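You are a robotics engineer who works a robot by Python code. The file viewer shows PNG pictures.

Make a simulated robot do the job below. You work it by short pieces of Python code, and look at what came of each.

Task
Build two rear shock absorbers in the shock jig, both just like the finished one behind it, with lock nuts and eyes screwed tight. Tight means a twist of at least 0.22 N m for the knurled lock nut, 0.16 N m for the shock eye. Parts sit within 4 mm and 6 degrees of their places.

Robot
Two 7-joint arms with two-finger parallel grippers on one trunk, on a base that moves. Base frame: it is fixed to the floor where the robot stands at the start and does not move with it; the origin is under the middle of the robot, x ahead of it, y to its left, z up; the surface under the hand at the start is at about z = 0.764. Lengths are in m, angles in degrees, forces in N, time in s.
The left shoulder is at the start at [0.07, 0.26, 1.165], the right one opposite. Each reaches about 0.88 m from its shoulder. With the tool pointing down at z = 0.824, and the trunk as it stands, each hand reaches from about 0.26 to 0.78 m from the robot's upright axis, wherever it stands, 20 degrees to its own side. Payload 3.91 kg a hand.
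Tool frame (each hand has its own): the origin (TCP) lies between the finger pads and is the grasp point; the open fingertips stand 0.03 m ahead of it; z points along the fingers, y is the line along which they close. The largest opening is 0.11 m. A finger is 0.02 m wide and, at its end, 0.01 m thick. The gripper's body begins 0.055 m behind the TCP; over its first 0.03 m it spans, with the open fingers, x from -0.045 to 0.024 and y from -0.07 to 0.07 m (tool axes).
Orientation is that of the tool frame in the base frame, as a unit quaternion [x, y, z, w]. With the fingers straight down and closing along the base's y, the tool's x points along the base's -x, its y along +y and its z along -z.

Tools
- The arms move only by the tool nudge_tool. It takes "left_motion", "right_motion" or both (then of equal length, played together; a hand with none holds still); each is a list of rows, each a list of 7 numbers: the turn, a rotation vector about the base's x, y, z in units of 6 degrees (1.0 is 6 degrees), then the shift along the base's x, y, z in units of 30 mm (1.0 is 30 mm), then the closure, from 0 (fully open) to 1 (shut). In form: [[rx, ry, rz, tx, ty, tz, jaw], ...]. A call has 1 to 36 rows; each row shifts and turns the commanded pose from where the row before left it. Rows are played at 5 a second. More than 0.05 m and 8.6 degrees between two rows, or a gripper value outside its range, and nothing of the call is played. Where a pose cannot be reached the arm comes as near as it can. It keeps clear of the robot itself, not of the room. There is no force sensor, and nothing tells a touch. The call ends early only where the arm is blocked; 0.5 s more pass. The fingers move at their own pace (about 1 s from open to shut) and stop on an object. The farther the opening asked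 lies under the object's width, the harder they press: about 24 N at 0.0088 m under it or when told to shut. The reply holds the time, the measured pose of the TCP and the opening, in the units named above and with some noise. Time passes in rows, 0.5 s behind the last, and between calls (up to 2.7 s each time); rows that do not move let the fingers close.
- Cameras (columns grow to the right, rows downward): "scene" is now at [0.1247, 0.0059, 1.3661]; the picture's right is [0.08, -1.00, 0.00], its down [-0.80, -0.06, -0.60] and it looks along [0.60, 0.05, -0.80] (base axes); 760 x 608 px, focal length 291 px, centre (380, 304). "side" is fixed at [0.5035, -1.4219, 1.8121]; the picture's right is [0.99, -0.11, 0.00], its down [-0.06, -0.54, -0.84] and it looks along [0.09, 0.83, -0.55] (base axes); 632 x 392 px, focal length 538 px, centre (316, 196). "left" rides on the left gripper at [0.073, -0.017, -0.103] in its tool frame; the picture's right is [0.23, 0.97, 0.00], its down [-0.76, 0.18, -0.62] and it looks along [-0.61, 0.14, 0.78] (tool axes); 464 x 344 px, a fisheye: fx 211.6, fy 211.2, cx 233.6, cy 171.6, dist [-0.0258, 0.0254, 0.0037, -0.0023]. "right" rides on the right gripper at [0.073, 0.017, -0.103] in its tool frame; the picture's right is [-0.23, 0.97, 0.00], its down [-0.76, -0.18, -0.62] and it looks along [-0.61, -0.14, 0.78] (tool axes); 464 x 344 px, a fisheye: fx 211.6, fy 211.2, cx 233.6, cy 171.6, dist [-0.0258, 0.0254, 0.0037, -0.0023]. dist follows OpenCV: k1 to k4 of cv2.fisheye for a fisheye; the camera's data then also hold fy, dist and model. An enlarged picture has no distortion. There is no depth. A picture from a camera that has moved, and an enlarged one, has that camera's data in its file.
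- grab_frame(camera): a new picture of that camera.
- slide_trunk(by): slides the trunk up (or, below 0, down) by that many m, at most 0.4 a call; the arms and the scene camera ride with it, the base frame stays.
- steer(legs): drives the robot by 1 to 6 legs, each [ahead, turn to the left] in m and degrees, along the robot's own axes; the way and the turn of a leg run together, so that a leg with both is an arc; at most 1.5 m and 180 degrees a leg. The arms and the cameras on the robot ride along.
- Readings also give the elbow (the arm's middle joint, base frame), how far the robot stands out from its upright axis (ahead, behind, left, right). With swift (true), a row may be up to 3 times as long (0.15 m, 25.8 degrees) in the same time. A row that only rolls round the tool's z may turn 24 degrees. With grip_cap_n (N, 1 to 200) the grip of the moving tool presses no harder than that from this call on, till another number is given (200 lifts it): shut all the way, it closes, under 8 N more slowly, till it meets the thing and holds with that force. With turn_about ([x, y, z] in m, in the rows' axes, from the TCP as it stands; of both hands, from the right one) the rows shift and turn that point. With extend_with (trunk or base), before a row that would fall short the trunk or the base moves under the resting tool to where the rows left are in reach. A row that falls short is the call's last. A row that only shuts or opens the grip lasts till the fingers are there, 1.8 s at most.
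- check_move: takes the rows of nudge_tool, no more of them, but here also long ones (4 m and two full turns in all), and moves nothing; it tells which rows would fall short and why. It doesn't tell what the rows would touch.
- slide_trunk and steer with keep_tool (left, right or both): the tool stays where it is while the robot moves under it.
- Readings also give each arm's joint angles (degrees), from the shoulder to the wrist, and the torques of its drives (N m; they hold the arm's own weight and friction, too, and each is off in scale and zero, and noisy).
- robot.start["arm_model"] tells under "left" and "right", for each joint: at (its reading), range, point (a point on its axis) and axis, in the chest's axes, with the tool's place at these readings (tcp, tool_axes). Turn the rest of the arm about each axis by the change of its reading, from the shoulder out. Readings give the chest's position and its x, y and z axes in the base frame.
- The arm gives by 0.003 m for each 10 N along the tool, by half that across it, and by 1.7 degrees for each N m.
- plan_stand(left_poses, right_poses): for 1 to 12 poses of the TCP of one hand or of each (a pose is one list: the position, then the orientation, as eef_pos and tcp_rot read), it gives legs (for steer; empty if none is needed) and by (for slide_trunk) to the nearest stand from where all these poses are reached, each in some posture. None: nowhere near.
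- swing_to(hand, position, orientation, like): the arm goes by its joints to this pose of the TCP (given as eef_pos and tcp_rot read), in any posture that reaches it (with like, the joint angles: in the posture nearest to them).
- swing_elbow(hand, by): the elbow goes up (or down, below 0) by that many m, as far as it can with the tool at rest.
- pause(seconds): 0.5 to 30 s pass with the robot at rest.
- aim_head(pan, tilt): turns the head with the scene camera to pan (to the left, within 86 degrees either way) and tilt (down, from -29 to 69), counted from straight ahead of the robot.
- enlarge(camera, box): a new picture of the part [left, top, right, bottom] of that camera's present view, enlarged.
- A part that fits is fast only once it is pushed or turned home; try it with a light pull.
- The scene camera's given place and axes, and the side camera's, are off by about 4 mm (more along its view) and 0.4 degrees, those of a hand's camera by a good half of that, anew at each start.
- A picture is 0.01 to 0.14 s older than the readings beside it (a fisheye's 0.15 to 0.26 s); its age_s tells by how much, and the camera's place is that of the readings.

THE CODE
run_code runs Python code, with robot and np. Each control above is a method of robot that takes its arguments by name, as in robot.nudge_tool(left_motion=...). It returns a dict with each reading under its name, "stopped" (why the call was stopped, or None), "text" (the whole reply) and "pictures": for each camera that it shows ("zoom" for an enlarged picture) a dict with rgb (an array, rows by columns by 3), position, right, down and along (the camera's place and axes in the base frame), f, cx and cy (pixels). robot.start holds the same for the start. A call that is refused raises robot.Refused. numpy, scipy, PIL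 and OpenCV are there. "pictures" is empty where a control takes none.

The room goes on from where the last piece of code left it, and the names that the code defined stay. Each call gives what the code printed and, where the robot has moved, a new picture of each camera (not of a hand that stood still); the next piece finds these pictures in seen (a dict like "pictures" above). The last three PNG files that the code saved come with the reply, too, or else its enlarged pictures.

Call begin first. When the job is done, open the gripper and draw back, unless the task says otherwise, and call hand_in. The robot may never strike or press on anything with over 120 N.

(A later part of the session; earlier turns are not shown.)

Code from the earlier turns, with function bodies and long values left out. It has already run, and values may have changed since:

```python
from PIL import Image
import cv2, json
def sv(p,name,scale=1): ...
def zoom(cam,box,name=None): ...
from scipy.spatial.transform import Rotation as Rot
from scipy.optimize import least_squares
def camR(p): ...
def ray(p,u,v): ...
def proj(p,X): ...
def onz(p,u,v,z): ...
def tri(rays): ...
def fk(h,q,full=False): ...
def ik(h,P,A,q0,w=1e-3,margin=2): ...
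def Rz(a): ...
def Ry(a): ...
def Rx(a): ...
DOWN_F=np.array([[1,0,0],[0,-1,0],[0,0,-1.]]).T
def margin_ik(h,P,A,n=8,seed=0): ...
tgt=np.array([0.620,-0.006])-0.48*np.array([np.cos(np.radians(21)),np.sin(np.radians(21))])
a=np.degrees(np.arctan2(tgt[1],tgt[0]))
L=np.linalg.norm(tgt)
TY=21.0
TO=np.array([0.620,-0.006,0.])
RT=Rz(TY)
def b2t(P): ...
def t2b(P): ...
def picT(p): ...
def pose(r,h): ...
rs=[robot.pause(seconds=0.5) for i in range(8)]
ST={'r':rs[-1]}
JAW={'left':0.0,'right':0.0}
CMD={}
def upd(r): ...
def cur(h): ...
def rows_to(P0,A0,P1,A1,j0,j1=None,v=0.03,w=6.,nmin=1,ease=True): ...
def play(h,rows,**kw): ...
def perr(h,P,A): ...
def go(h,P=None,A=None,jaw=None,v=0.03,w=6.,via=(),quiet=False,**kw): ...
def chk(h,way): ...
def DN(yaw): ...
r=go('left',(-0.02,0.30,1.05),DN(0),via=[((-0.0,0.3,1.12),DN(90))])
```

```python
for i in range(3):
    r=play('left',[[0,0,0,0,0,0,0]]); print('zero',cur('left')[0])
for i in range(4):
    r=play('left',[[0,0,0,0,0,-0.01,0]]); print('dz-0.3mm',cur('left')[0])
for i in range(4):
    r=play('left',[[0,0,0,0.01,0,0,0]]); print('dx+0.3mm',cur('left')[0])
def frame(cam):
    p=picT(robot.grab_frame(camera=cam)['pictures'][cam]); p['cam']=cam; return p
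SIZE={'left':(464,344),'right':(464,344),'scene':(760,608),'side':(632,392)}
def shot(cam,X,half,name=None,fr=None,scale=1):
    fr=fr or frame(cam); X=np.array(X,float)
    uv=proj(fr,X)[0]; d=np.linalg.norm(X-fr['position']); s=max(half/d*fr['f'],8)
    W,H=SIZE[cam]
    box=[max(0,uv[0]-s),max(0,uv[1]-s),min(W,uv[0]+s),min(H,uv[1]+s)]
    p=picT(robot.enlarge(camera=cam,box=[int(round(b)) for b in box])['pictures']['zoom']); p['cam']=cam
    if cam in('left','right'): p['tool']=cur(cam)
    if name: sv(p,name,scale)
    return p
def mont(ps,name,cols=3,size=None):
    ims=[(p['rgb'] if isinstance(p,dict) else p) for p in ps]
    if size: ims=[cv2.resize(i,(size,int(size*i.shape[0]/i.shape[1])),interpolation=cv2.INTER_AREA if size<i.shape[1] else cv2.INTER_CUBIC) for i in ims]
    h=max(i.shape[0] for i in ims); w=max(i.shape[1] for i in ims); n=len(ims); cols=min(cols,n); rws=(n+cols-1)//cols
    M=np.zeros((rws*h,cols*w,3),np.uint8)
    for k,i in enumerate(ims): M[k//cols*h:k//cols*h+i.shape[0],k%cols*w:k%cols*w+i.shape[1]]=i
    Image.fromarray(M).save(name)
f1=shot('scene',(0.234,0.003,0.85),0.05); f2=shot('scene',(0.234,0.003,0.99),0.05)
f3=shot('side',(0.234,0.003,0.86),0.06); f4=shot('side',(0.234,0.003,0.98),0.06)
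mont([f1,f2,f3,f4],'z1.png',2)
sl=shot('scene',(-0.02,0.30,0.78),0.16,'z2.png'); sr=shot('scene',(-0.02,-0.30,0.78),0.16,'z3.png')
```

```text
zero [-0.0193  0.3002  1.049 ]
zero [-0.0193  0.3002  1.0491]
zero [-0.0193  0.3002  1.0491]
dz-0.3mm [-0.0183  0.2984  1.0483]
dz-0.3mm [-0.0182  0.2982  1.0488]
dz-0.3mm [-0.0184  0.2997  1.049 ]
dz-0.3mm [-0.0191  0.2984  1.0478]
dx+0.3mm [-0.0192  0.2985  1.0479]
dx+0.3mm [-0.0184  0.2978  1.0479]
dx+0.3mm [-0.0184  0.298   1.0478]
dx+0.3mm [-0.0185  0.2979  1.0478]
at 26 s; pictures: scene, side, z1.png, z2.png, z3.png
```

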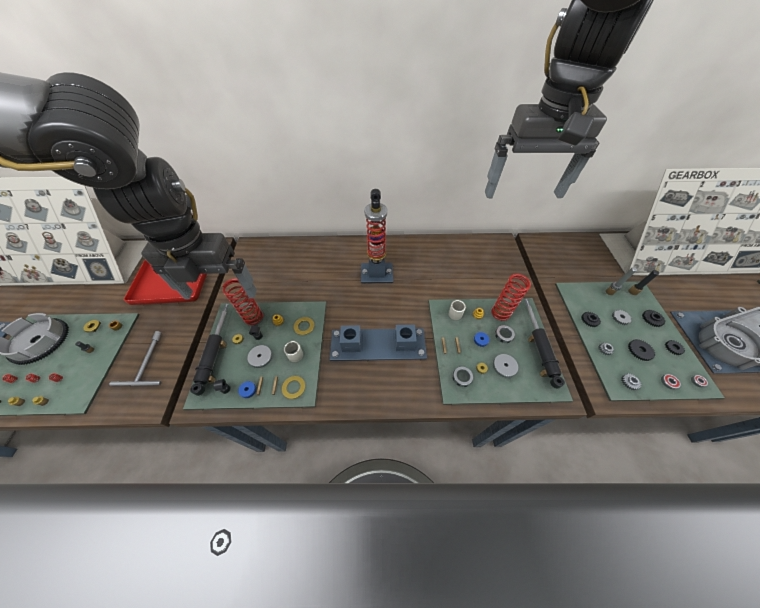

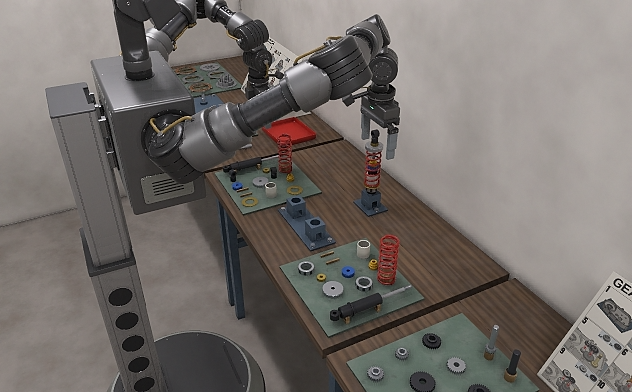

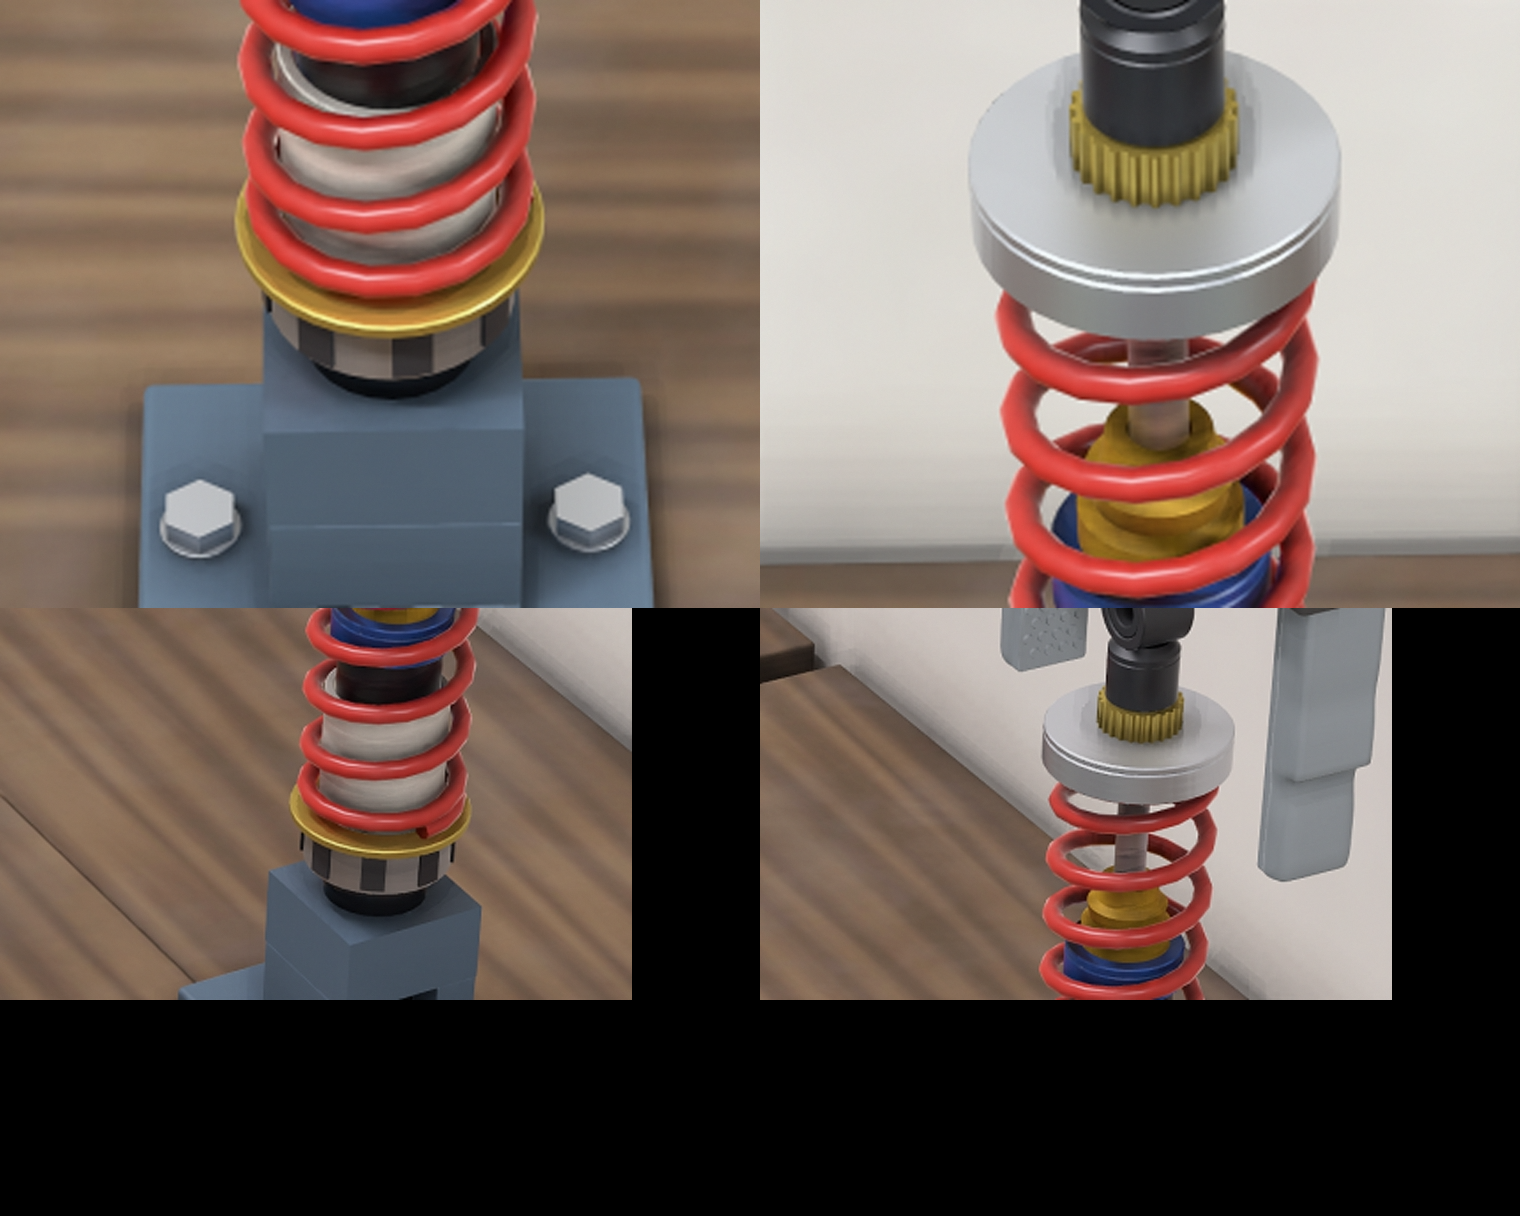

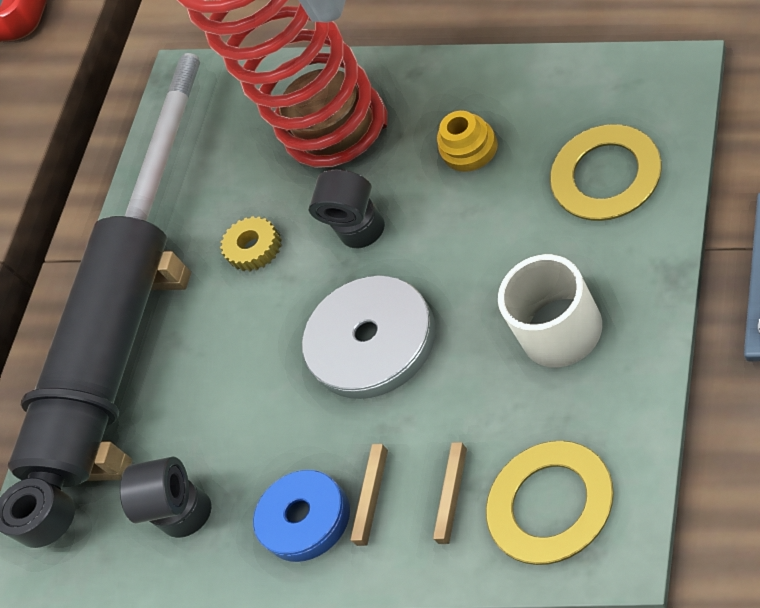

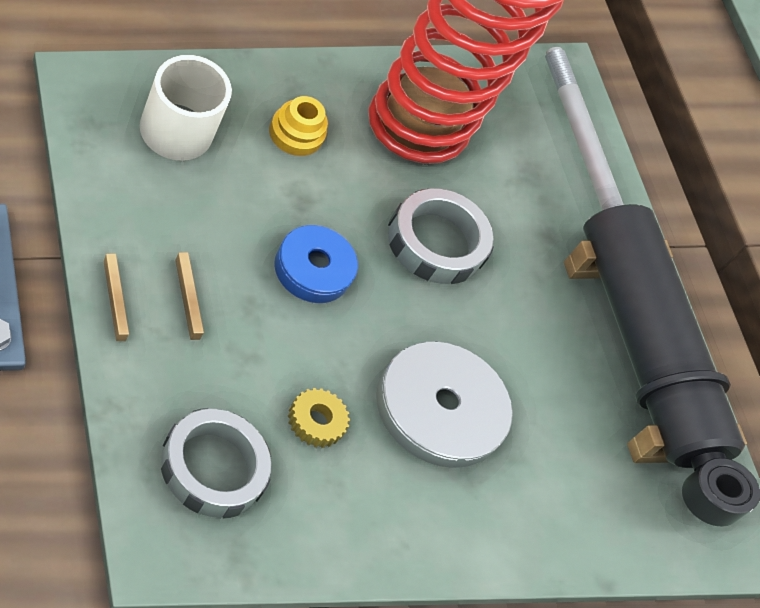

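```python
def pr(h,t=''):
    r=ST['r']; print(t,(cur(h)[0]*1000).round(1),r[h+'_joint angles'],r['chest position'][2],r['time_s'])
pr('left')
for i in range(3):
    upd(robot.pause(seconds=1)); pr('left','pause')
d=RT@np.array([0,1,0])/30
for k in [1,1,1,1,-1,-1,-1,-1,3,-3,3,-3]:
    play('left',[[0,0,0,*(d*k),0]]); pr('left','dy %d'%k)
d=RT@np.array([1,0,0])/30
for k in [1,1,1,-1,-1,-1]:
    play('left',[[0,0,0,*(d*k),0],[0]*7,[0]*7]); pr('left','dx %d'%k)
```

```text
[ -18.5  297.9 1047.8] [119.7, 41.8, -125.0, 120.8, -66.8, 11.6, -14.3] 1.2625 25.7
pause [ -18.4  298.  1047.8] [119.7, 41.8, -125.0, 120.8, -66.8, 11.6, -14.3] 1.2625 26.7
pause [ -18.4  298.  1047.8] [119.7, 41.8, -125.0, 120.8, -66.8, 11.6, -14.3] 1.2625 27.7
pause [ -18.4  298.  1047.8] [119.7, 41.8, -125.0, 120.8, -66.8, 11.6, -14.3] 1.2625 28.7
dy 1 [ -18.6  298.8 1046.9] [119.7, 41.9, -125.0, 120.8, -66.8, 11.6, -14.5] 1.2625 29.1
dy 1 [ -18.4  300.6 1048.7] [119.7, 42.1, -125.1, 120.7, -66.9, 11.6, -14.7] 1.2625 29.6
dy 1 [ -18.3  302.6 1048.4] [119.8, 42.2, -125.1, 120.6, -67.0, 11.7, -15.0] 1.2625 30.3
dy 1 [ -17.9  302.4 1048.2] [119.8, 42.2, -125.1, 120.6, -67.0, 11.7, -15.0] 1.2625 30.6
dy -1 [ -17.   300.9 1047.9] [119.7, 42.1, -125.1, 120.5, -66.9, 11.7, -14.9] 1.2625 31.1
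dy -1 [ -18.2  301.1 1047. ] [119.6, 41.9, -125.0, 120.5, -66.9, 11.7, -14.7] 1.2625 31.6
dy -1 [ -18.1  300.9 1047. ] [119.6, 41.9, -125.0, 120.5, -66.9, 11.7, -14.7] 1.2625 31.9
dy -1 [ -16.6  298.1 1048.4] [119.6, 41.7, -124.8, 120.5, -66.9, 11.8, -14.4] 1.2625 32.5
dy 3 [ -16.3  301.5 1049.5] [119.7, 42.1, -125.0, 120.4, -67.0, 11.8, -15.0] 1.2625 33.0
dy -3 [ -18.9  298.2 1048.3] [119.5, 41.7, -124.7, 120.6, -67.0, 11.7, -14.4] 1.2625 33.8
dy 3 [ -17.   302.6 1047.2] [119.6, 42.1, -124.9, 120.5, -67.1, 11.7, -15.0] 1.2625 34.3
dy -3 [ -16.9  298.3 1048.1] [119.4, 41.8, -124.7, 120.5, -67.0, 11.7, -14.5] 1.2625 34.8
dx 1 [ -15.5  298.4 1047. ] [119.3, 41.7, -124.7, 120.2, -67.0, 11.7, -14.7] 1.2625 35.5
dx 1 [ -15.   298.3 1047.8] [119.3, 41.6, -124.7, 119.9, -67.0, 11.8, -14.9] 1.2625 36.2
dx 1 [ -15.1  298.3 1047.8] [119.3, 41.6, -124.7, 120.0, -67.0, 11.8, -14.9] 1.2625 36.9
dx -1 [ -14.9  297.6 1047.6] [119.4, 41.7, -124.6, 120.2, -67.1, 11.8, -14.7] 1.2625 37.6
dx -1 [ -15.7  298.  1047.5] [119.4, 41.6, -124.6, 120.4, -67.1, 11.7, -14.4] 1.2625 38.3
dx -1 [ -16.6  297.2 1047.2] [119.4, 41.7, -124.5, 120.5, -67.1, 11.7, -14.3] 1.2625 39.0
at 39 s; pictures: scene, side
```

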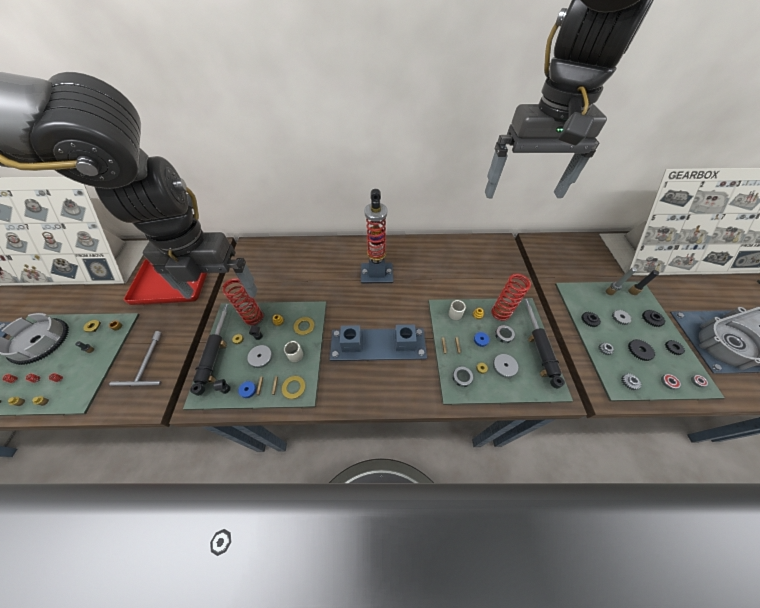

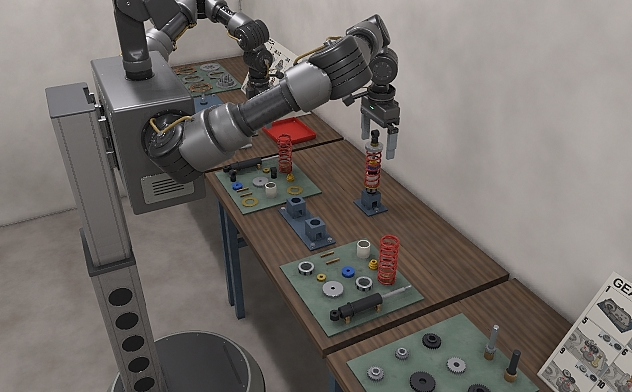

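```python
from scipy.ndimage import map_coordinates, gaussian_filter
def basis(n):
    n=np.array(n,float);n/=np.linalg.norm(n); a=np.array([1.,0,0]) if abs(n[0])<0.9 else np.array([0,1.,0]); a=a-n*(a@n); a/=np.linalg.norm(a); return a,np.cross(n,a),n
def circ(C,r,n=(0,0,1),th=None):
    a,b,n=basis(n); th=np.linspace(0,2*np.pi,72,endpoint=False) if th is None else th
    return np.array(C)+r*(np.outer(np.cos(th),a)+np.outer(np.sin(th),b))
def edges(p,uv,nv,search=6,sign=0,minc=4,sig=1.0):
    key='_g%s'%sig
    if key not in p: p[key]=gaussian_filter(p['rgb'].astype(float),(sig,sig,0))
    G=p[key]; H,W=G.shape[:2]; s=np.arange(-search,search+.01,0.5); out=[];idx=[]
    for i,(q,nn) in enumerate(zip(uv,nv)):
        pts=q+np.outer(s,nn)
        if pts.min()<1 or pts[:,0].max()>W-2 or pts[:,1].max()>H-2: continue
        pr_=np.stack([map_coordinates(G[...,c],[pts[:,1]-.5,pts[:,0]-.5],order=1) for c in range(3)],1)
        g=np.gradient(pr_,0.5,axis=0)
        if isinstance(sign,(tuple,list,np.ndarray)): m=g@np.array(sign,float)
        else: m=np.linalg.norm(g,axis=1) if sign==0 else sign*g.sum(1)/3**.5
        k=np.argmax(m)
        if k==0 or k==len(s)-1 or m[k]<minc: continue
        lo=max(0,k-3);hi=min(len(s),k+4); w=np.clip(m[lo:hi]-0.5*m[k],0,None); t=(s[lo:hi]*w).sum()/w.sum()
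        out.append(q+t*nn); idx.append(i)
    return np.array(out).reshape(-1,2),np.array(idx,int)
def cedges(p,C,r,n=(0,0,1),th=None,**kw):
    th=np.linspace(0,2*np.pi,72,endpoint=False) if th is None else th
    uv=proj(p,circ(C,r,n,th)); t=proj(p,circ(C,r,n,th+1e-3))-uv; nv=np.c_[t[:,1],-t[:,0]]; nv/=np.linalg.norm(nv,axis=1)[:,None]
    o=proj(p,circ(C,r*1.01,n,th))-uv; nv*=np.sign((nv*o).sum(1))[:,None]
    return edges(p,uv,nv,**kw)[0]
def rays_(p,uv):
    d=np.c_[(uv[:,0]-p['cx'])/p['f'],(uv[:,1]-p['cy'])/p['f'],np.ones(len(uv))]@camR(p).T
    return np.array(p['position']),d/np.linalg.norm(d,axis=1)[:,None]
def cres(p,uv,C,r,n=(0,0,1)):
    o,d=rays_(p,uv); n=np.array(n,float); n=n/np.linalg.norm(n); t=((np.array(C)-o)@n)/(d@n); X=o+d*t[:,None]-C
    rho=np.linalg.norm(X,axis=1); e=X/rho[:,None]; tg=np.cross(n,e); m=np.cross(d,tg); m/=np.linalg.norm(m,axis=1)[:,None]
    return (rho-r)*abs((m*e).sum(1))*1000     # mm, across the line of sight
def fitc(ps,C,r,n=(0,0,1),free='xyr',searches=(14,6,3),th=None,**kw):
    ps=ps if isinstance(ps,list) else [ps]; x=np.r_[C,r]; fi=['xyzr'.index(c) for c in free]
    for s in searches:
        E=[cedges(p,x[:3],x[3],n,th=th(p,x) if callable(th) else th,search=s,**kw) for p in ps]
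        def f(y):
            z=x.copy(); z[fi]=y/1000; return np.concatenate([cres(p,e,z[:3],z[3],n) for p,e in zip(ps,E) if len(e)])
        R=least_squares(f,x[fi]*1000,loss='cauchy',f_scale=0.15 if s<7 else 0.5); x[fi]=R.x/1000
    return x,np.median(abs(R.fun)),E
def draw(p,curves=(),pts=(),scale=1):
    im=cv2.resize(p['rgb'],None,fx=scale,fy=scale,interpolation=cv2.INTER_CUBIC).copy()
    for c in curves:
        uv=proj(p,c)*scale-0.5
        for q in uv:
            if np.all(abs(q)<5000): cv2.circle(im,(int(round(q[0]*16)),int(round(q[1]*16))),12,(255,0,255),-1,cv2.LINE_AA,4)
    for e in pts:
        for q in np.array(e).reshape(-1,2)*scale-0.5: cv2.circle(im,(int(round(q[0]*16)),int(round(q[1]*16))),12,(0,255,255),-1,cv2.LINE_AA,4)
    return im
ZM=0.767
L0={n:onz(sl,u,v,z) for n,(u,v,z) in dict(cap=(366,331,.779),w1=(606,171,.770),w2=(550,502,.770),sleeve=(541,289,.807),blue=(297,510,.779),bump=(458,125,.787),nut=(248,240,.777),eye1=(357,228,.770),eye2=(183,510,.770),spring=(332,115,.77)).items()}
R0={n:onz(sr,u,v,z) for n,(u,v,z) in dict(cap=(448,398,.779),r1=(444,228,.781),r2=(218,456,.781),sleeve=(193,85,.807),blue=(319,258,.779),bump=(307,110,.787),nut=(321,413,.777),spring=(425,115,.77)).items()}
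print(L0);print(R0)
go('left',(-0.09,0.25,0.93),DN(0))
ps=[]
for k in [1,-1,1,-1,1,-1]:
    play('left',[[0,0,0,*(d*k),0],[0]*7,[0]*7])
    p=shot('left',L0['w2'],0.035); ps.append(p)
    x,e,E=fitc(p,L0['w2'],0.028,searches=(30,10,4),sign=(-1,0,1)); print((cur('left')[0]*1000).round(1),(x*1000).round(2),round(e,3),p['f'])
mont([draw(p,[circ(x[:3],x[3])],E)],'z1.png')
```

```text
{'cap': array([-0.0338,  0.3034,  0.779 ]), 'w1': array([0.0581, 0.204 , 0.77  ]), 'w2': array([-0.1148,  0.206 ,  0.77  ]), 'sleeve': array([-0.0271,  0.2147,  0.807 ]), 'blue': array([-0.1198,  0.3149,  0.779 ]), 'bump': array([0.0764, 0.2782, 0.787 ]), 'nut': array([0.0171, 0.3734, 0.777 ]), 'eye1': array([0.0268, 0.3244, 0.77  ]), 'eye2': array([-0.1158,  0.3702,  0.77  ]), 'spring': array([0.0947, 0.3527, 0.77  ])}
{'cap': array([-0.0685, -0.3204,  0.779 ]), 'r1': array([ 0.0213, -0.3415,  0.781 ]), 'r2': array([-0.0958, -0.2067,  0.781 ]), 'sleeve': array([ 0.0925, -0.2216,  0.807 ]), 'blue': array([ 0.0064, -0.2759,  0.779 ]), 'bump': array([ 0.0894, -0.2854,  0.787 ]), 'nut': array([-0.0741, -0.2599,  0.777 ]), 'spring': array([ 0.0964, -0.3551,  0.77  ])}
left at [-0.0927  0.2511  0.9306] err mm [-2.67  1.09  0.6 ] deg [0.   0.   0.09] w 0.1099 q [100.3, 36.0, -124.3, 131.0, -62.8, -11.3, 0.7]
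[-91.  252.2 930.9] [-111.52  207.03  770.     28.  ] 0.02 1688.7
[-91.4 251.7 931.4] [-113.72  206.46  770.     28.16] 0.027 1677.6
[-89.7 251.4 930.2] [-114.68  208.    770.     27.96] 0.028 1645.0
[-90.1 252.1 929.6] [-112.59  206.65  770.     28.11] 0.024 1685.0
[-89.8 252.  930.4] [-111.39  207.55  770.     28.15] 0.018 1688.7
[-89.9 252.6 930.9] [-113.23  207.49  770.     28.14] 0.021 1648.5
at 45 s; pictures: scene, left, side, z1.png
```

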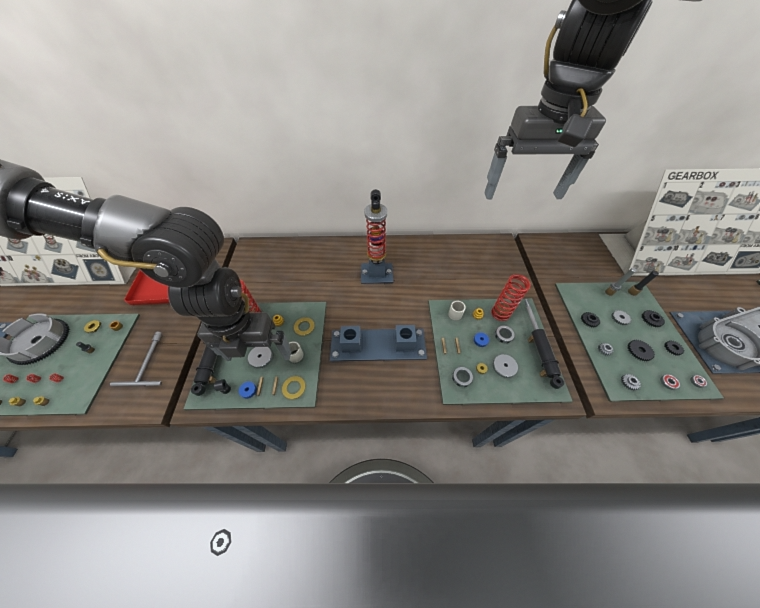

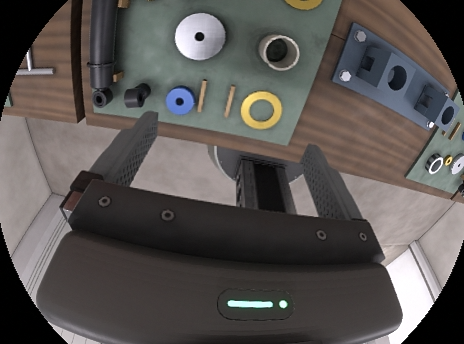

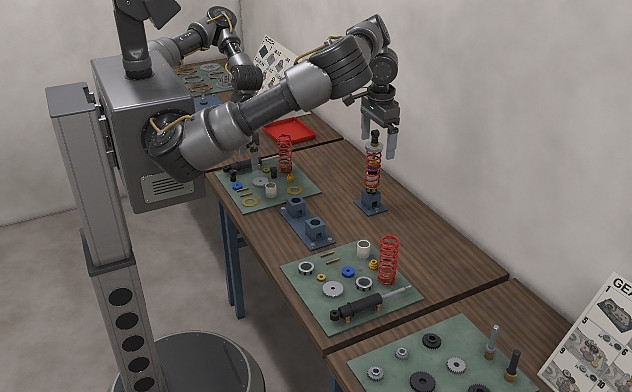

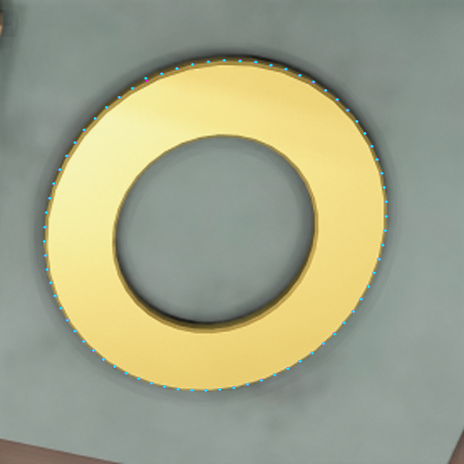

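```python
Rm=Rot.from_matrix([camR(p) for p in ps]).mean().as_matrix(); Pm=np.mean([p['position'] for p in ps],0)
for p in ps:
    q=dict(p); q['position']=Pm; q['right'],q['down'],q['along']=Rm.T
    x,e,E=fitc(q,(-.113,.207,.77),0.028,searches=(30,10,4),sign=(-1,0,1))
    print((x*1000).round(2),'read dpos',((p['position']-Pm)*1000).round(2),'read drot',np.degrees(Rot.from_matrix(camR(p)@Rm.T).as_rotvec()).round(3),p['age_s'])
print('at rest')
for i in range(4):
    upd(robot.pause(seconds=0.5)); p=shot('left',L0['w2'],0.035+0.003*i)
    q=dict(p); q['position']=Pm; q['right'],q['down'],q['along']=Rm.T
    x,e,E=fitc(q,(-.113,.207,.77),0.028,searches=(30,10,4),sign=(-1,0,1))
    print((x*1000).round(2),'read dpos',((p['position']-Pm)*1000).round(2),'read drot',np.degrees(Rot.from_matrix(camR(p)@Rm.T).as_rotvec()).round(3),p['age_s'])
print('moves')
for k in [1,-1,1,-1,1,-1,1,1,1,-1,-1,-1]:
    play('left',[[0,0,0,*(d*k),0]]); upd(robot.pause(seconds=1.0)); p=shot('left',L0['w2'],0.035)
    q=dict(p); q['position']=Pm; q['right'],q['down'],q['along']=Rm.T
    x,e,E=fitc(q,(-.113,.207,.77),0.028,searches=(30,10,4),sign=(-1,0,1))
    r=ST['r']; pf,af=fk('left',np.array(r['left_joint angles'])); pf=b2t(np.array(r['chest position'])+np.array(r['chest axes']).T@pf)
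    print(k,(x*1000).round(2),'read dpos',((p['position']-Pm)*1000).round(2),'read drot',np.degrees(Rot.from_matrix(camR(p)@Rm.T).as_rotvec()).round(3),'fk',(pf*1000).round(1))
```

```text
[-112.86  206.98  770.     28.07] read dpos [ 0.92 -0.17 -0.53] read drot [-0.002 -0.057 -0.055] 0.241
[-112.29  207.41  770.     28.08] read dpos [-1.17 -0.87  0.87] read drot [ 0.018 -0.011 -0.016] 0.241
[-113.99  207.12  770.     28.12] read dpos [-1.12  0.39 -1.53] read drot [ 0.023  0.021 -0.018] 0.241
[-112.87  207.24  770.     28.1 ] read dpos [ 0.51 -0.66  0.07] read drot [0.034 0.045 0.025] 0.24
[-112.45  207.2   770.     28.08] read dpos [1.4  0.82 0.57] read drot [-0.029  0.046  0.107] 0.24
[-112.64  207.25  770.     28.09] read dpos [-0.54  0.49  0.57] read drot [-0.044 -0.043 -0.043] 0.24
at rest
[-112.66  207.27  770.     28.08] read dpos [-0.54  0.49  0.47] read drot [-0.047 -0.041 -0.043] 0.25
[-112.63  207.35  770.     28.04] read dpos [-0.54  0.49  0.57] read drot [-0.047 -0.043 -0.043] 0.26
[-112.6   207.39  770.     28.03] read dpos [-0.54  0.49  0.57] read drot [-0.044 -0.043 -0.043] 0.237
[-112.62  207.36  770.     28.06] read dpos [-0.54  0.49  0.57] read drot [-0.044 -0.043 -0.043] 0.246
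moves
1 [-113.83  207.34  770.     28.03] read dpos [ 0.2   0.21 -0.53] read drot [-0.024 -0.045  0.046] fk [-90.5 252.  931.5]
-1 [-112.83  207.19  770.     28.12] read dpos [-0.46  0.14  0.27] read drot [ 0.013 -0.03  -0.08 ] fk [-91.1 251.8 931.6]
1 [-114.01  207.16  770.     28.11] read dpos [ 1.52  0.56 -0.03] read drot [ 0.033 -0.018 -0.13 ] fk [-90.2 252.1 930.9]
-1 [-113.19  207.15  770.     28.08] read dpos [ 0.49  0.95 -1.83] read drot [0.014 0.014 0.049] fk [-91.1 251.9 931. ]
1 [-113.12  208.27  770.     28.06] read dpos [-0.33 -1.19  0.97] read drot [-0.035 -0.164 -0.063] fk [-90.5 251.4 931.9]
-1 [-111.98  208.24  770.     28.05] read dpos [-1.11  1.25  0.77] read drot [-0.028  0.113  0.016] fk [-91.4 251.1 932. ]
1 [-113.23  208.12  770.     28.12] read dpos [-1.58  0.03  0.07] read drot [ 0.015 -0.036 -0.049] fk [-91.1 251.3 931.3]
1 [-114.08  208.33  770.     28.01] read dpos [ 1.35 -0.45  2.57] read drot [ 0.07   0.    -0.086] fk [-89.  251.  932.7]
1 [-115.38  207.19  770.     28.05] read dpos [ 2.21  1.26 -0.03] read drot [-0.016 -0.021 -0.029] fk [-88.1 252.1 932.5]
-1 [-114.59  207.12  770.     28.07] read dpos [2.28 0.59 0.87] read drot [ 0.048 -0.082 -0.067] fk [-88.9 252.  932. ]
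-1 [-113.77  208.12  770.     28.06] read dpos [ 0.58 -1.33  0.47] read drot [ 0.104  0.007 -0.049] fk [-89.8 251.  932.2]
-1 [-112.95  208.08  770.     28.03] read dpos [-0.65  0.21  0.57] read drot [ 0.079 -0.073 -0.065] fk [-90.7 251.2 931.7]
at 65 s; pictures: scene, side, 151_zoom.png, 155_zoom.png, 159_zoom.png
```

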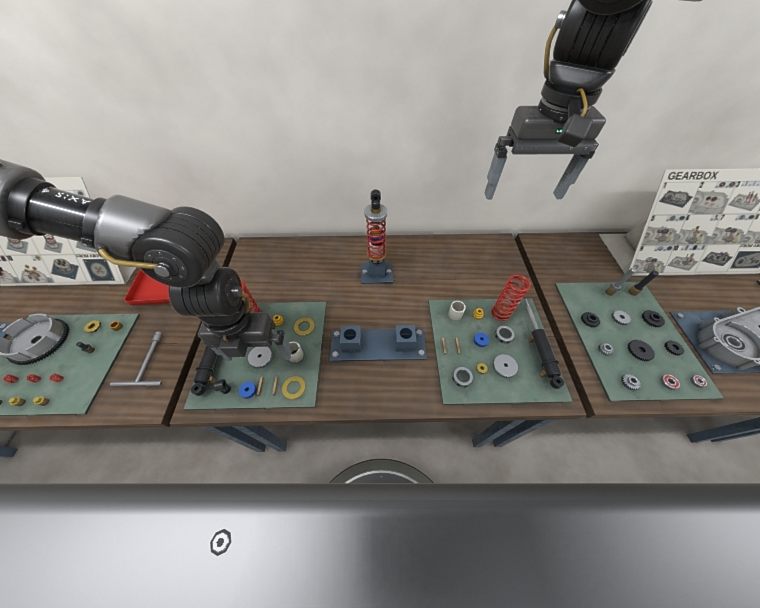

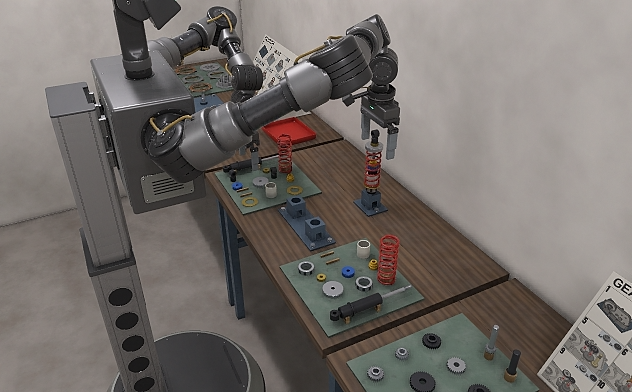

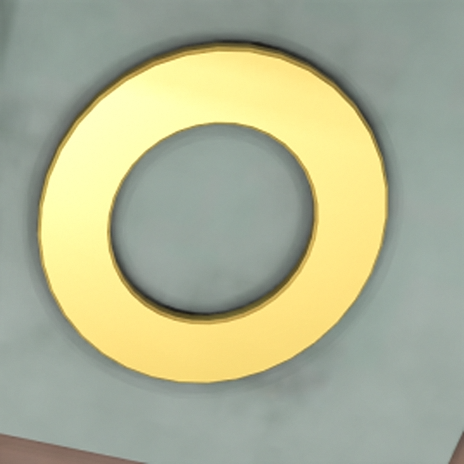

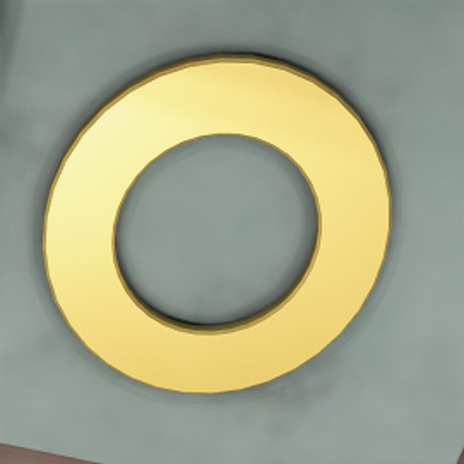

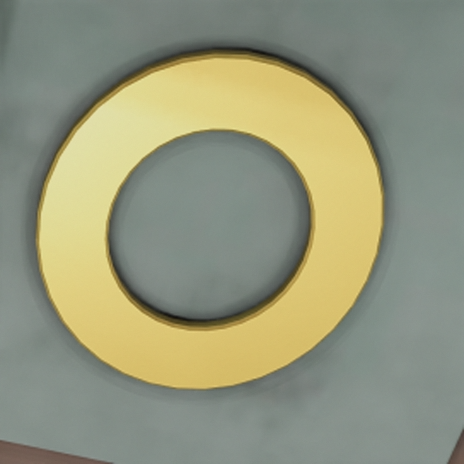

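```python
LOG={'left':[],'right':[]}
def rfk(r,h):
    pf,af=fk(h,np.array(r[h+'_joint angles'])+QOFF[h]); C=np.array(r['chest axes']).T
    return b2t(np.array(r['chest position'])+C@pf), RT.T@C@af
QOFF={'left':np.zeros(7),'right':np.zeros(7)}
def resync(h): CMD[h]=cur(h)
def play(h,rows,log=True,**kw):
    r=None
    for i in range(0,len(rows),36):
        blk=[[float(x) for x in q] for q in rows[i:i+36]]
        r=upd(robot.nudge_tool(**{h+'_motion':blk},**kw)); P,A=CMD[h]
        for q in blk:
            P=P+RT.T@np.array(q[3:6])*0.03; A=Rot.from_rotvec(RT.T@np.radians(np.array(q[:3])*6)).as_matrix()@A
        CMD[h]=(P,A); JAW[h]=blk[-1][6]
        if r['stopped']: print('STOPPED',h,r['stopped']); resync(h); break
        if log: LOG[h].append(dict(r={k:v for k,v in r.items() if k not in('pictures','text')},cmd=CMD[h]))
    return r
def rep(h):
    r=ST['r']; e=perr(h,*CMD[h]); pf=rfk(r,h)[0]
    print(h,'cmd',(CMD[h][0]*1000).round(1),'read-cmd',e[0].round(1),'fk-cmd',((pf-CMD[h][0])*1000).round(1),'deg',e[1].round(2),'w',r[h+'_grip_width'],'q',r[h+'_joint angles'])
def path(P0,A0,j,way,jaw,v,w):
    rows=[]
    for k,(p,a) in enumerate(way):
        p=P0 if p is None else np.array(p,float); a=A0 if a is None else a
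        j1=jaw if (jaw is not None and k==len(way)-1) else j
        rows+=rows_to(P0,A0,p,a,j,j1,v,w); P0,A0,j=p,a,j1
    return rows
def go(h,P=None,A=None,jaw=None,v=0.03,w=6.,via=(),quiet=False,settle=2,**kw):
    rows=path(*CMD[h],JAW[h],list(via)+[(P,A)],jaw,v,w); rows+=[[0]*6+[rows[-1][6]]]*settle
    r=play(h,rows,**kw)
    if not quiet: rep(h)
    return r
def mv(h,d,**kw): return go(h,CMD[h][0]+np.array(d)/1000.,**kw)
def debias(h,n):
    L=LOG[h][-n:]; dp=np.mean([pose(l['r'],h)[0]-l['cmd'][0] for l in L],0); dr=np.mean([Rot.from_matrix(pose(l['r'],h)[1]@l['cmd'][1].T).as_rotvec() for l in L],0)
    P,A=CMD[h]; D=Rot.from_rotvec(dr).as_matrix(); CMD[h]=(P+dp,D@A)
    for l in L: l['cmd']=(l['cmd'][0]+dp,D@l['cmd'][1])
    print('debias',(dp*1000).round(2),np.degrees(dr).round(3))
CMD['left']=(np.array([-0.0905,0.2518,0.9306]),DN(0)); resync('right')
def view(h,feats,half):
    fr=frame(h); out={}
    for n,X in feats.items():
        uv=proj(fr,X)[0]
        if 25<uv[0]<440 and 15<uv[1]<190: out[n]=shot(h,X,half[n],fr=fr)
    return dict(h=h,fr=fr,shots=out,r=LOG[h][-1]['r'],cmd=CMD[h])
FL={k:L0[k] for k in ['w1','w2','cap','sleeve']}; HL=dict(w1=.034,w2=.034,cap=.036,sleeve=.026)
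VL=[]
for P,A in [((-0.05,0.22,0.97),DN(0)),((-0.05,0.22,0.97),DN(45)),((-0.05,0.22,0.97),DN(90)),((-0.05,0.22,0.97),DN(135)),((-0.05,0.22,0.97),DN(-45)),((-0.05,0.22,0.97),DN(-90)),((-0.05,0.22,0.97),DN(-135))]:
    if len(VL)==4: go('left',P,DN(45),w=8,quiet=True)
    go('left',P,A,w=8); VL.append(view('left',FL,HL)); print(list(VL[-1]['shots']))
mont([v['fr'] for v in VL],'z1.png',4)
```

```text
left cmd [-50. 220. 970.] read-cmd [-0.3 -1.1  0.9] fk-cmd [-0.5 -0.5  2.3] deg [-0.11  0.02 -0.02] w 0.1099 q [104.9, 31.5, -119.8, 124.9, -64.8, -1.6, 0.7]
['w2', 'cap', 'sleeve']
left cmd [-50. 220. 970.] read-cmd [ 0.3 -0.7 -0.9] fk-cmd [ 0.1 -0.6  0.1] deg [-0.2  -0.16 -0.24] w 0.1099 q [104.0, 32.0, -118.4, 124.9, -66.0, -1.9, 45.4]
['w1', 'w2', 'cap', 'sleeve']
left cmd [-50. 220. 970.] read-cmd [-0.1 -1.7  0.1] fk-cmd [ 1.8 -1.7  0.6] deg [-0.22  0.12 -0.22] w 0.1099 q [103.3, 32.3, -116.9, 124.8, -67.3, -1.6, 90.4]
['w1', 'w2', 'cap', 'sleeve']
left cmd [-50. 220. 970.] read-cmd [-0.5  0.9  0.8] fk-cmd [0.5 0.3 0.7] deg [-0.16 -0.03 -0.24] w 0.1099 q [102.7, 32.7, -115.6, 125.0, -68.6, -1.7, 135.4]
['w1', 'w2', 'cap', 'sleeve']
left cmd [-50. 220. 970.] read-cmd [-0.4 -0.6  0.1] fk-cmd [ 0.1 -0.1 -0.1] deg [ 0.25 -0.03 -0.35] w 0.1099 q [106.0, 31.1, -120.5, 125.2, -64.5, -1.0, -44.1]
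['w2', 'cap', 'sleeve']
left cmd [-50. 220. 970.] read-cmd [-0.9 -0.5  0.1] fk-cmd [-0.1  0.2 -0.4] deg [ 0.22 -0.12 -0.22] w 0.1099 q [107.1, 30.5, -122.5, 125.4, -62.7, -1.2, -88.8]
['w1', 'w2', 'cap', 'sleeve']
left cmd [-50. 220. 970.] read-cmd [-0.8 -0.6 -0.4] fk-cmd [-0.4 -0.9 -0.2] deg [ 0.02 -0.11 -0.34] w 0.1099 q [107.5, 30.4, -123.3, 125.4, -61.8, -1.3, -134.0]
['w1', 'w2', 'cap', 'sleeve']
at 83 s; pictures: scene, left, side, z1.png
```

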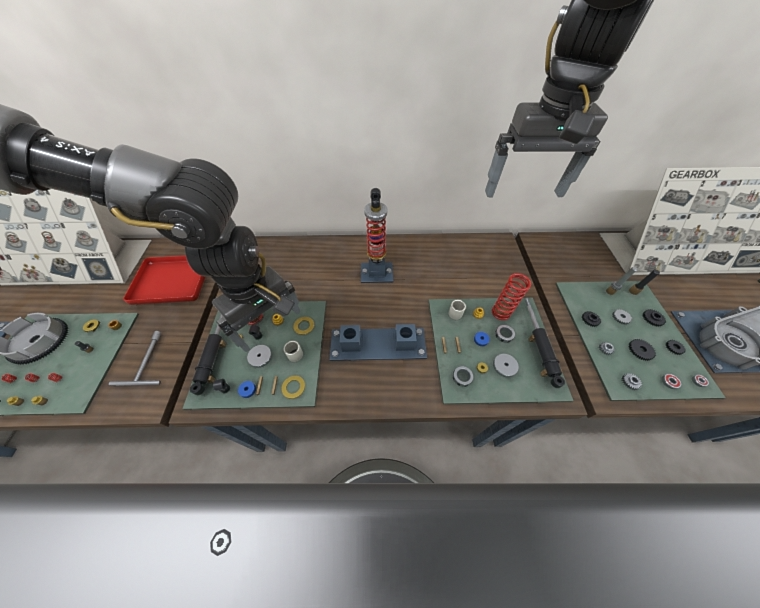

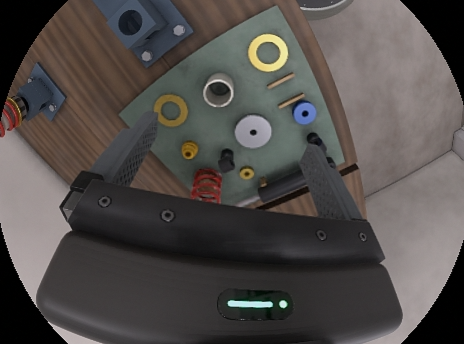

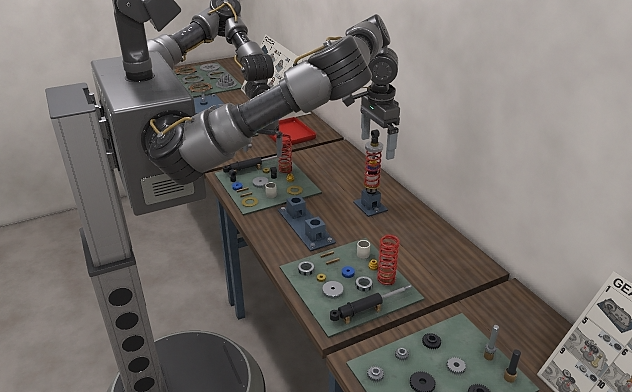

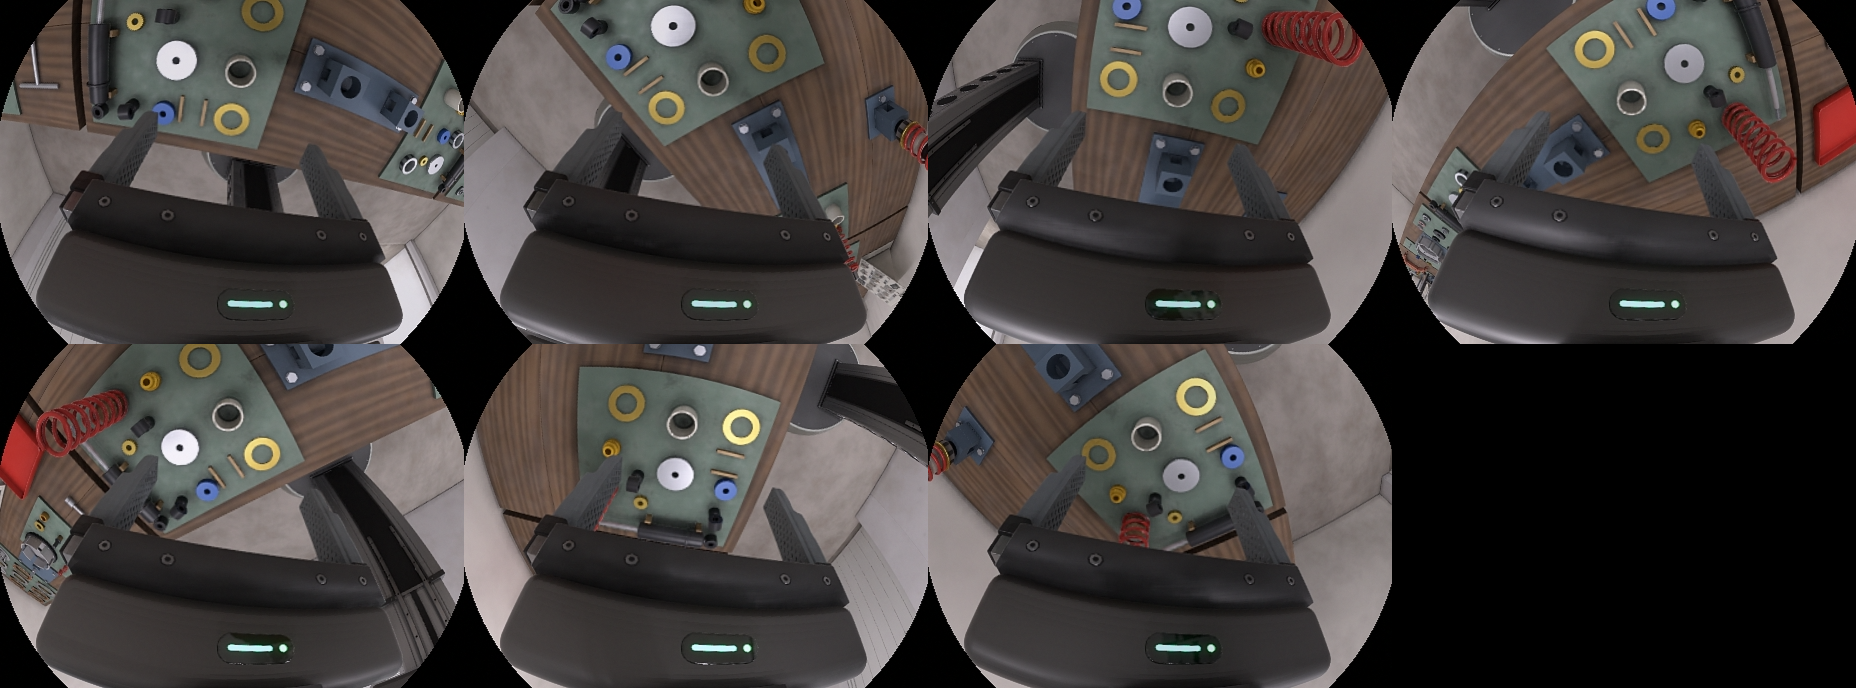

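```python
for P,A in [((-0.08,0.22,0.87),DN(-135)),((-0.08,0.22,0.87),DN(-70)),((-0.09,0.22,0.87),DN(0)),((-0.08,0.22,0.87),DN(70)),((-0.08,0.22,0.87),DN(140)),
            ((-0.05,0.22,0.90),DN(90)@Ry(25)),((-0.09,0.23,0.90),DN(0)@Ry(25)),((0.0,0.22,0.92),DN(0)@Ry(-15)),((-0.05,0.20,0.90),DN(-90)@Ry(20)),((-0.06,0.22,0.90),DN(-30)@Rx(20))]:
    go('left',P,A,w=8); VL.append(view('left',FL,HL)); print(list(VL[-1]['shots']))
mont([v['fr'] for v in VL[7:]],'z1.png',4)
mont(list(VL[8]['shots'].values())+list(VL[13]['shots'].values()),'z2.png',4)
```

```text
left cmd [-80. 220. 870.] read-cmd [-1.7  0.5 -1.5] fk-cmd [ 0.   1.2 -1.1] deg [ 0.16 -0.2  -0.34] w 0.1099 q [90.9, 29.6, -125.1, 121.6, -59.1, -16.9, -137.2]
['w1', 'w2', 'cap', 'sleeve']
left cmd [-80. 220. 870.] read-cmd [1.  0.8 0.2] fk-cmd [ 0.5  1.5 -0.9] deg [ 0.08 -0.08  0.07] w 0.1099 q [88.4, 31.0, -120.7, 121.2, -63.0, -16.9, -72.4]
['w1', 'w2', 'cap', 'sleeve']
left cmd [-90. 220. 870.] read-cmd [ 1.  -0.9  0.4] fk-cmd [0.8 1.1 0. ] deg [-0.25 -0.07 -0.02] w 0.1099 q [87.1, 31.7, -119.0, 123.2, -64.8, -18.4, -1.0]
['w2', 'cap', 'sleeve']
left cmd [-80. 220. 870.] read-cmd [-1.  -0.1  0.7] fk-cmd [-0.4  0.8  1.8] deg [-0.25  0.27 -0.03] w 0.1099 q [85.2, 32.7, -115.0, 121.1, -67.7, -17.1, 66.9]
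['w1', 'w2', 'cap', 'sleeve']
left cmd [-80. 220. 870.] read-cmd [ 0.3 -1.5  0.7] fk-cmd [ 1.3 -1.5  0. ] deg [ 0.    0.   -0.11] w 0.1099 q [83.6, 33.1, -112.0, 121.2, -70.5, -17.5, 137.1]
['w2', 'cap', 'sleeve']
left cmd [-50. 220. 900.] read-cmd [-0.7 -1.8  0.9] fk-cmd [-1.1 -1.8  0.6] deg [ 0.16  0.36 -0.13] w 0.1099 q [97.1, 8.0, -130.0, 112.3, -75.7, -2.0, 102.0]
['w1', 'w2', 'cap', 'sleeve']
left cmd [-90. 230. 900.] read-cmd [ 0.2 -1.1  1. ] fk-cmd [-0.2  0.8  1.5] deg [-0.03 -0.01 -0.11] w 0.1099 q [93.3, 21.6, -133.6, 140.6, -71.1, -51.9, 28.9]
['w1', 'w2', 'cap', 'sleeve']
left cmd [  0. 220. 920.] read-cmd [0.2 1.3 1.1] fk-cmd [-1.2  0.8  0.9] deg [ 0.08  0.06 -0.2 ] w 0.1099 q [97.2, 25.4, -121.6, 97.3, -66.0, 17.3, -19.3]
['w1', 'w2', 'cap', 'sleeve']
left cmd [-50. 200. 900.] read-cmd [-1.1 -0.3  0.7] fk-cmd [ 0.6 -0.2  1.2] deg [-0.15 -0.18 -0.12] w 0.1099 q [93.9, 41.7, -123.6, 119.7, -41.6, -6.5, -108.4]
['w1', 'w2', 'sleeve']
left cmd [-60. 220. 900.] read-cmd [ 0.  -0.1  0.4] fk-cmd [1.1 1.1 0.7] deg [ 0.14 -0.24 -0.  ] w 0.1099 q [97.3, 12.0, -130.0, 123.9, -73.9, -18.3, -8.6]
['w2', 'cap', 'sleeve']
at 107 s; pictures: scene, left, side, z1.png, z2.png
```

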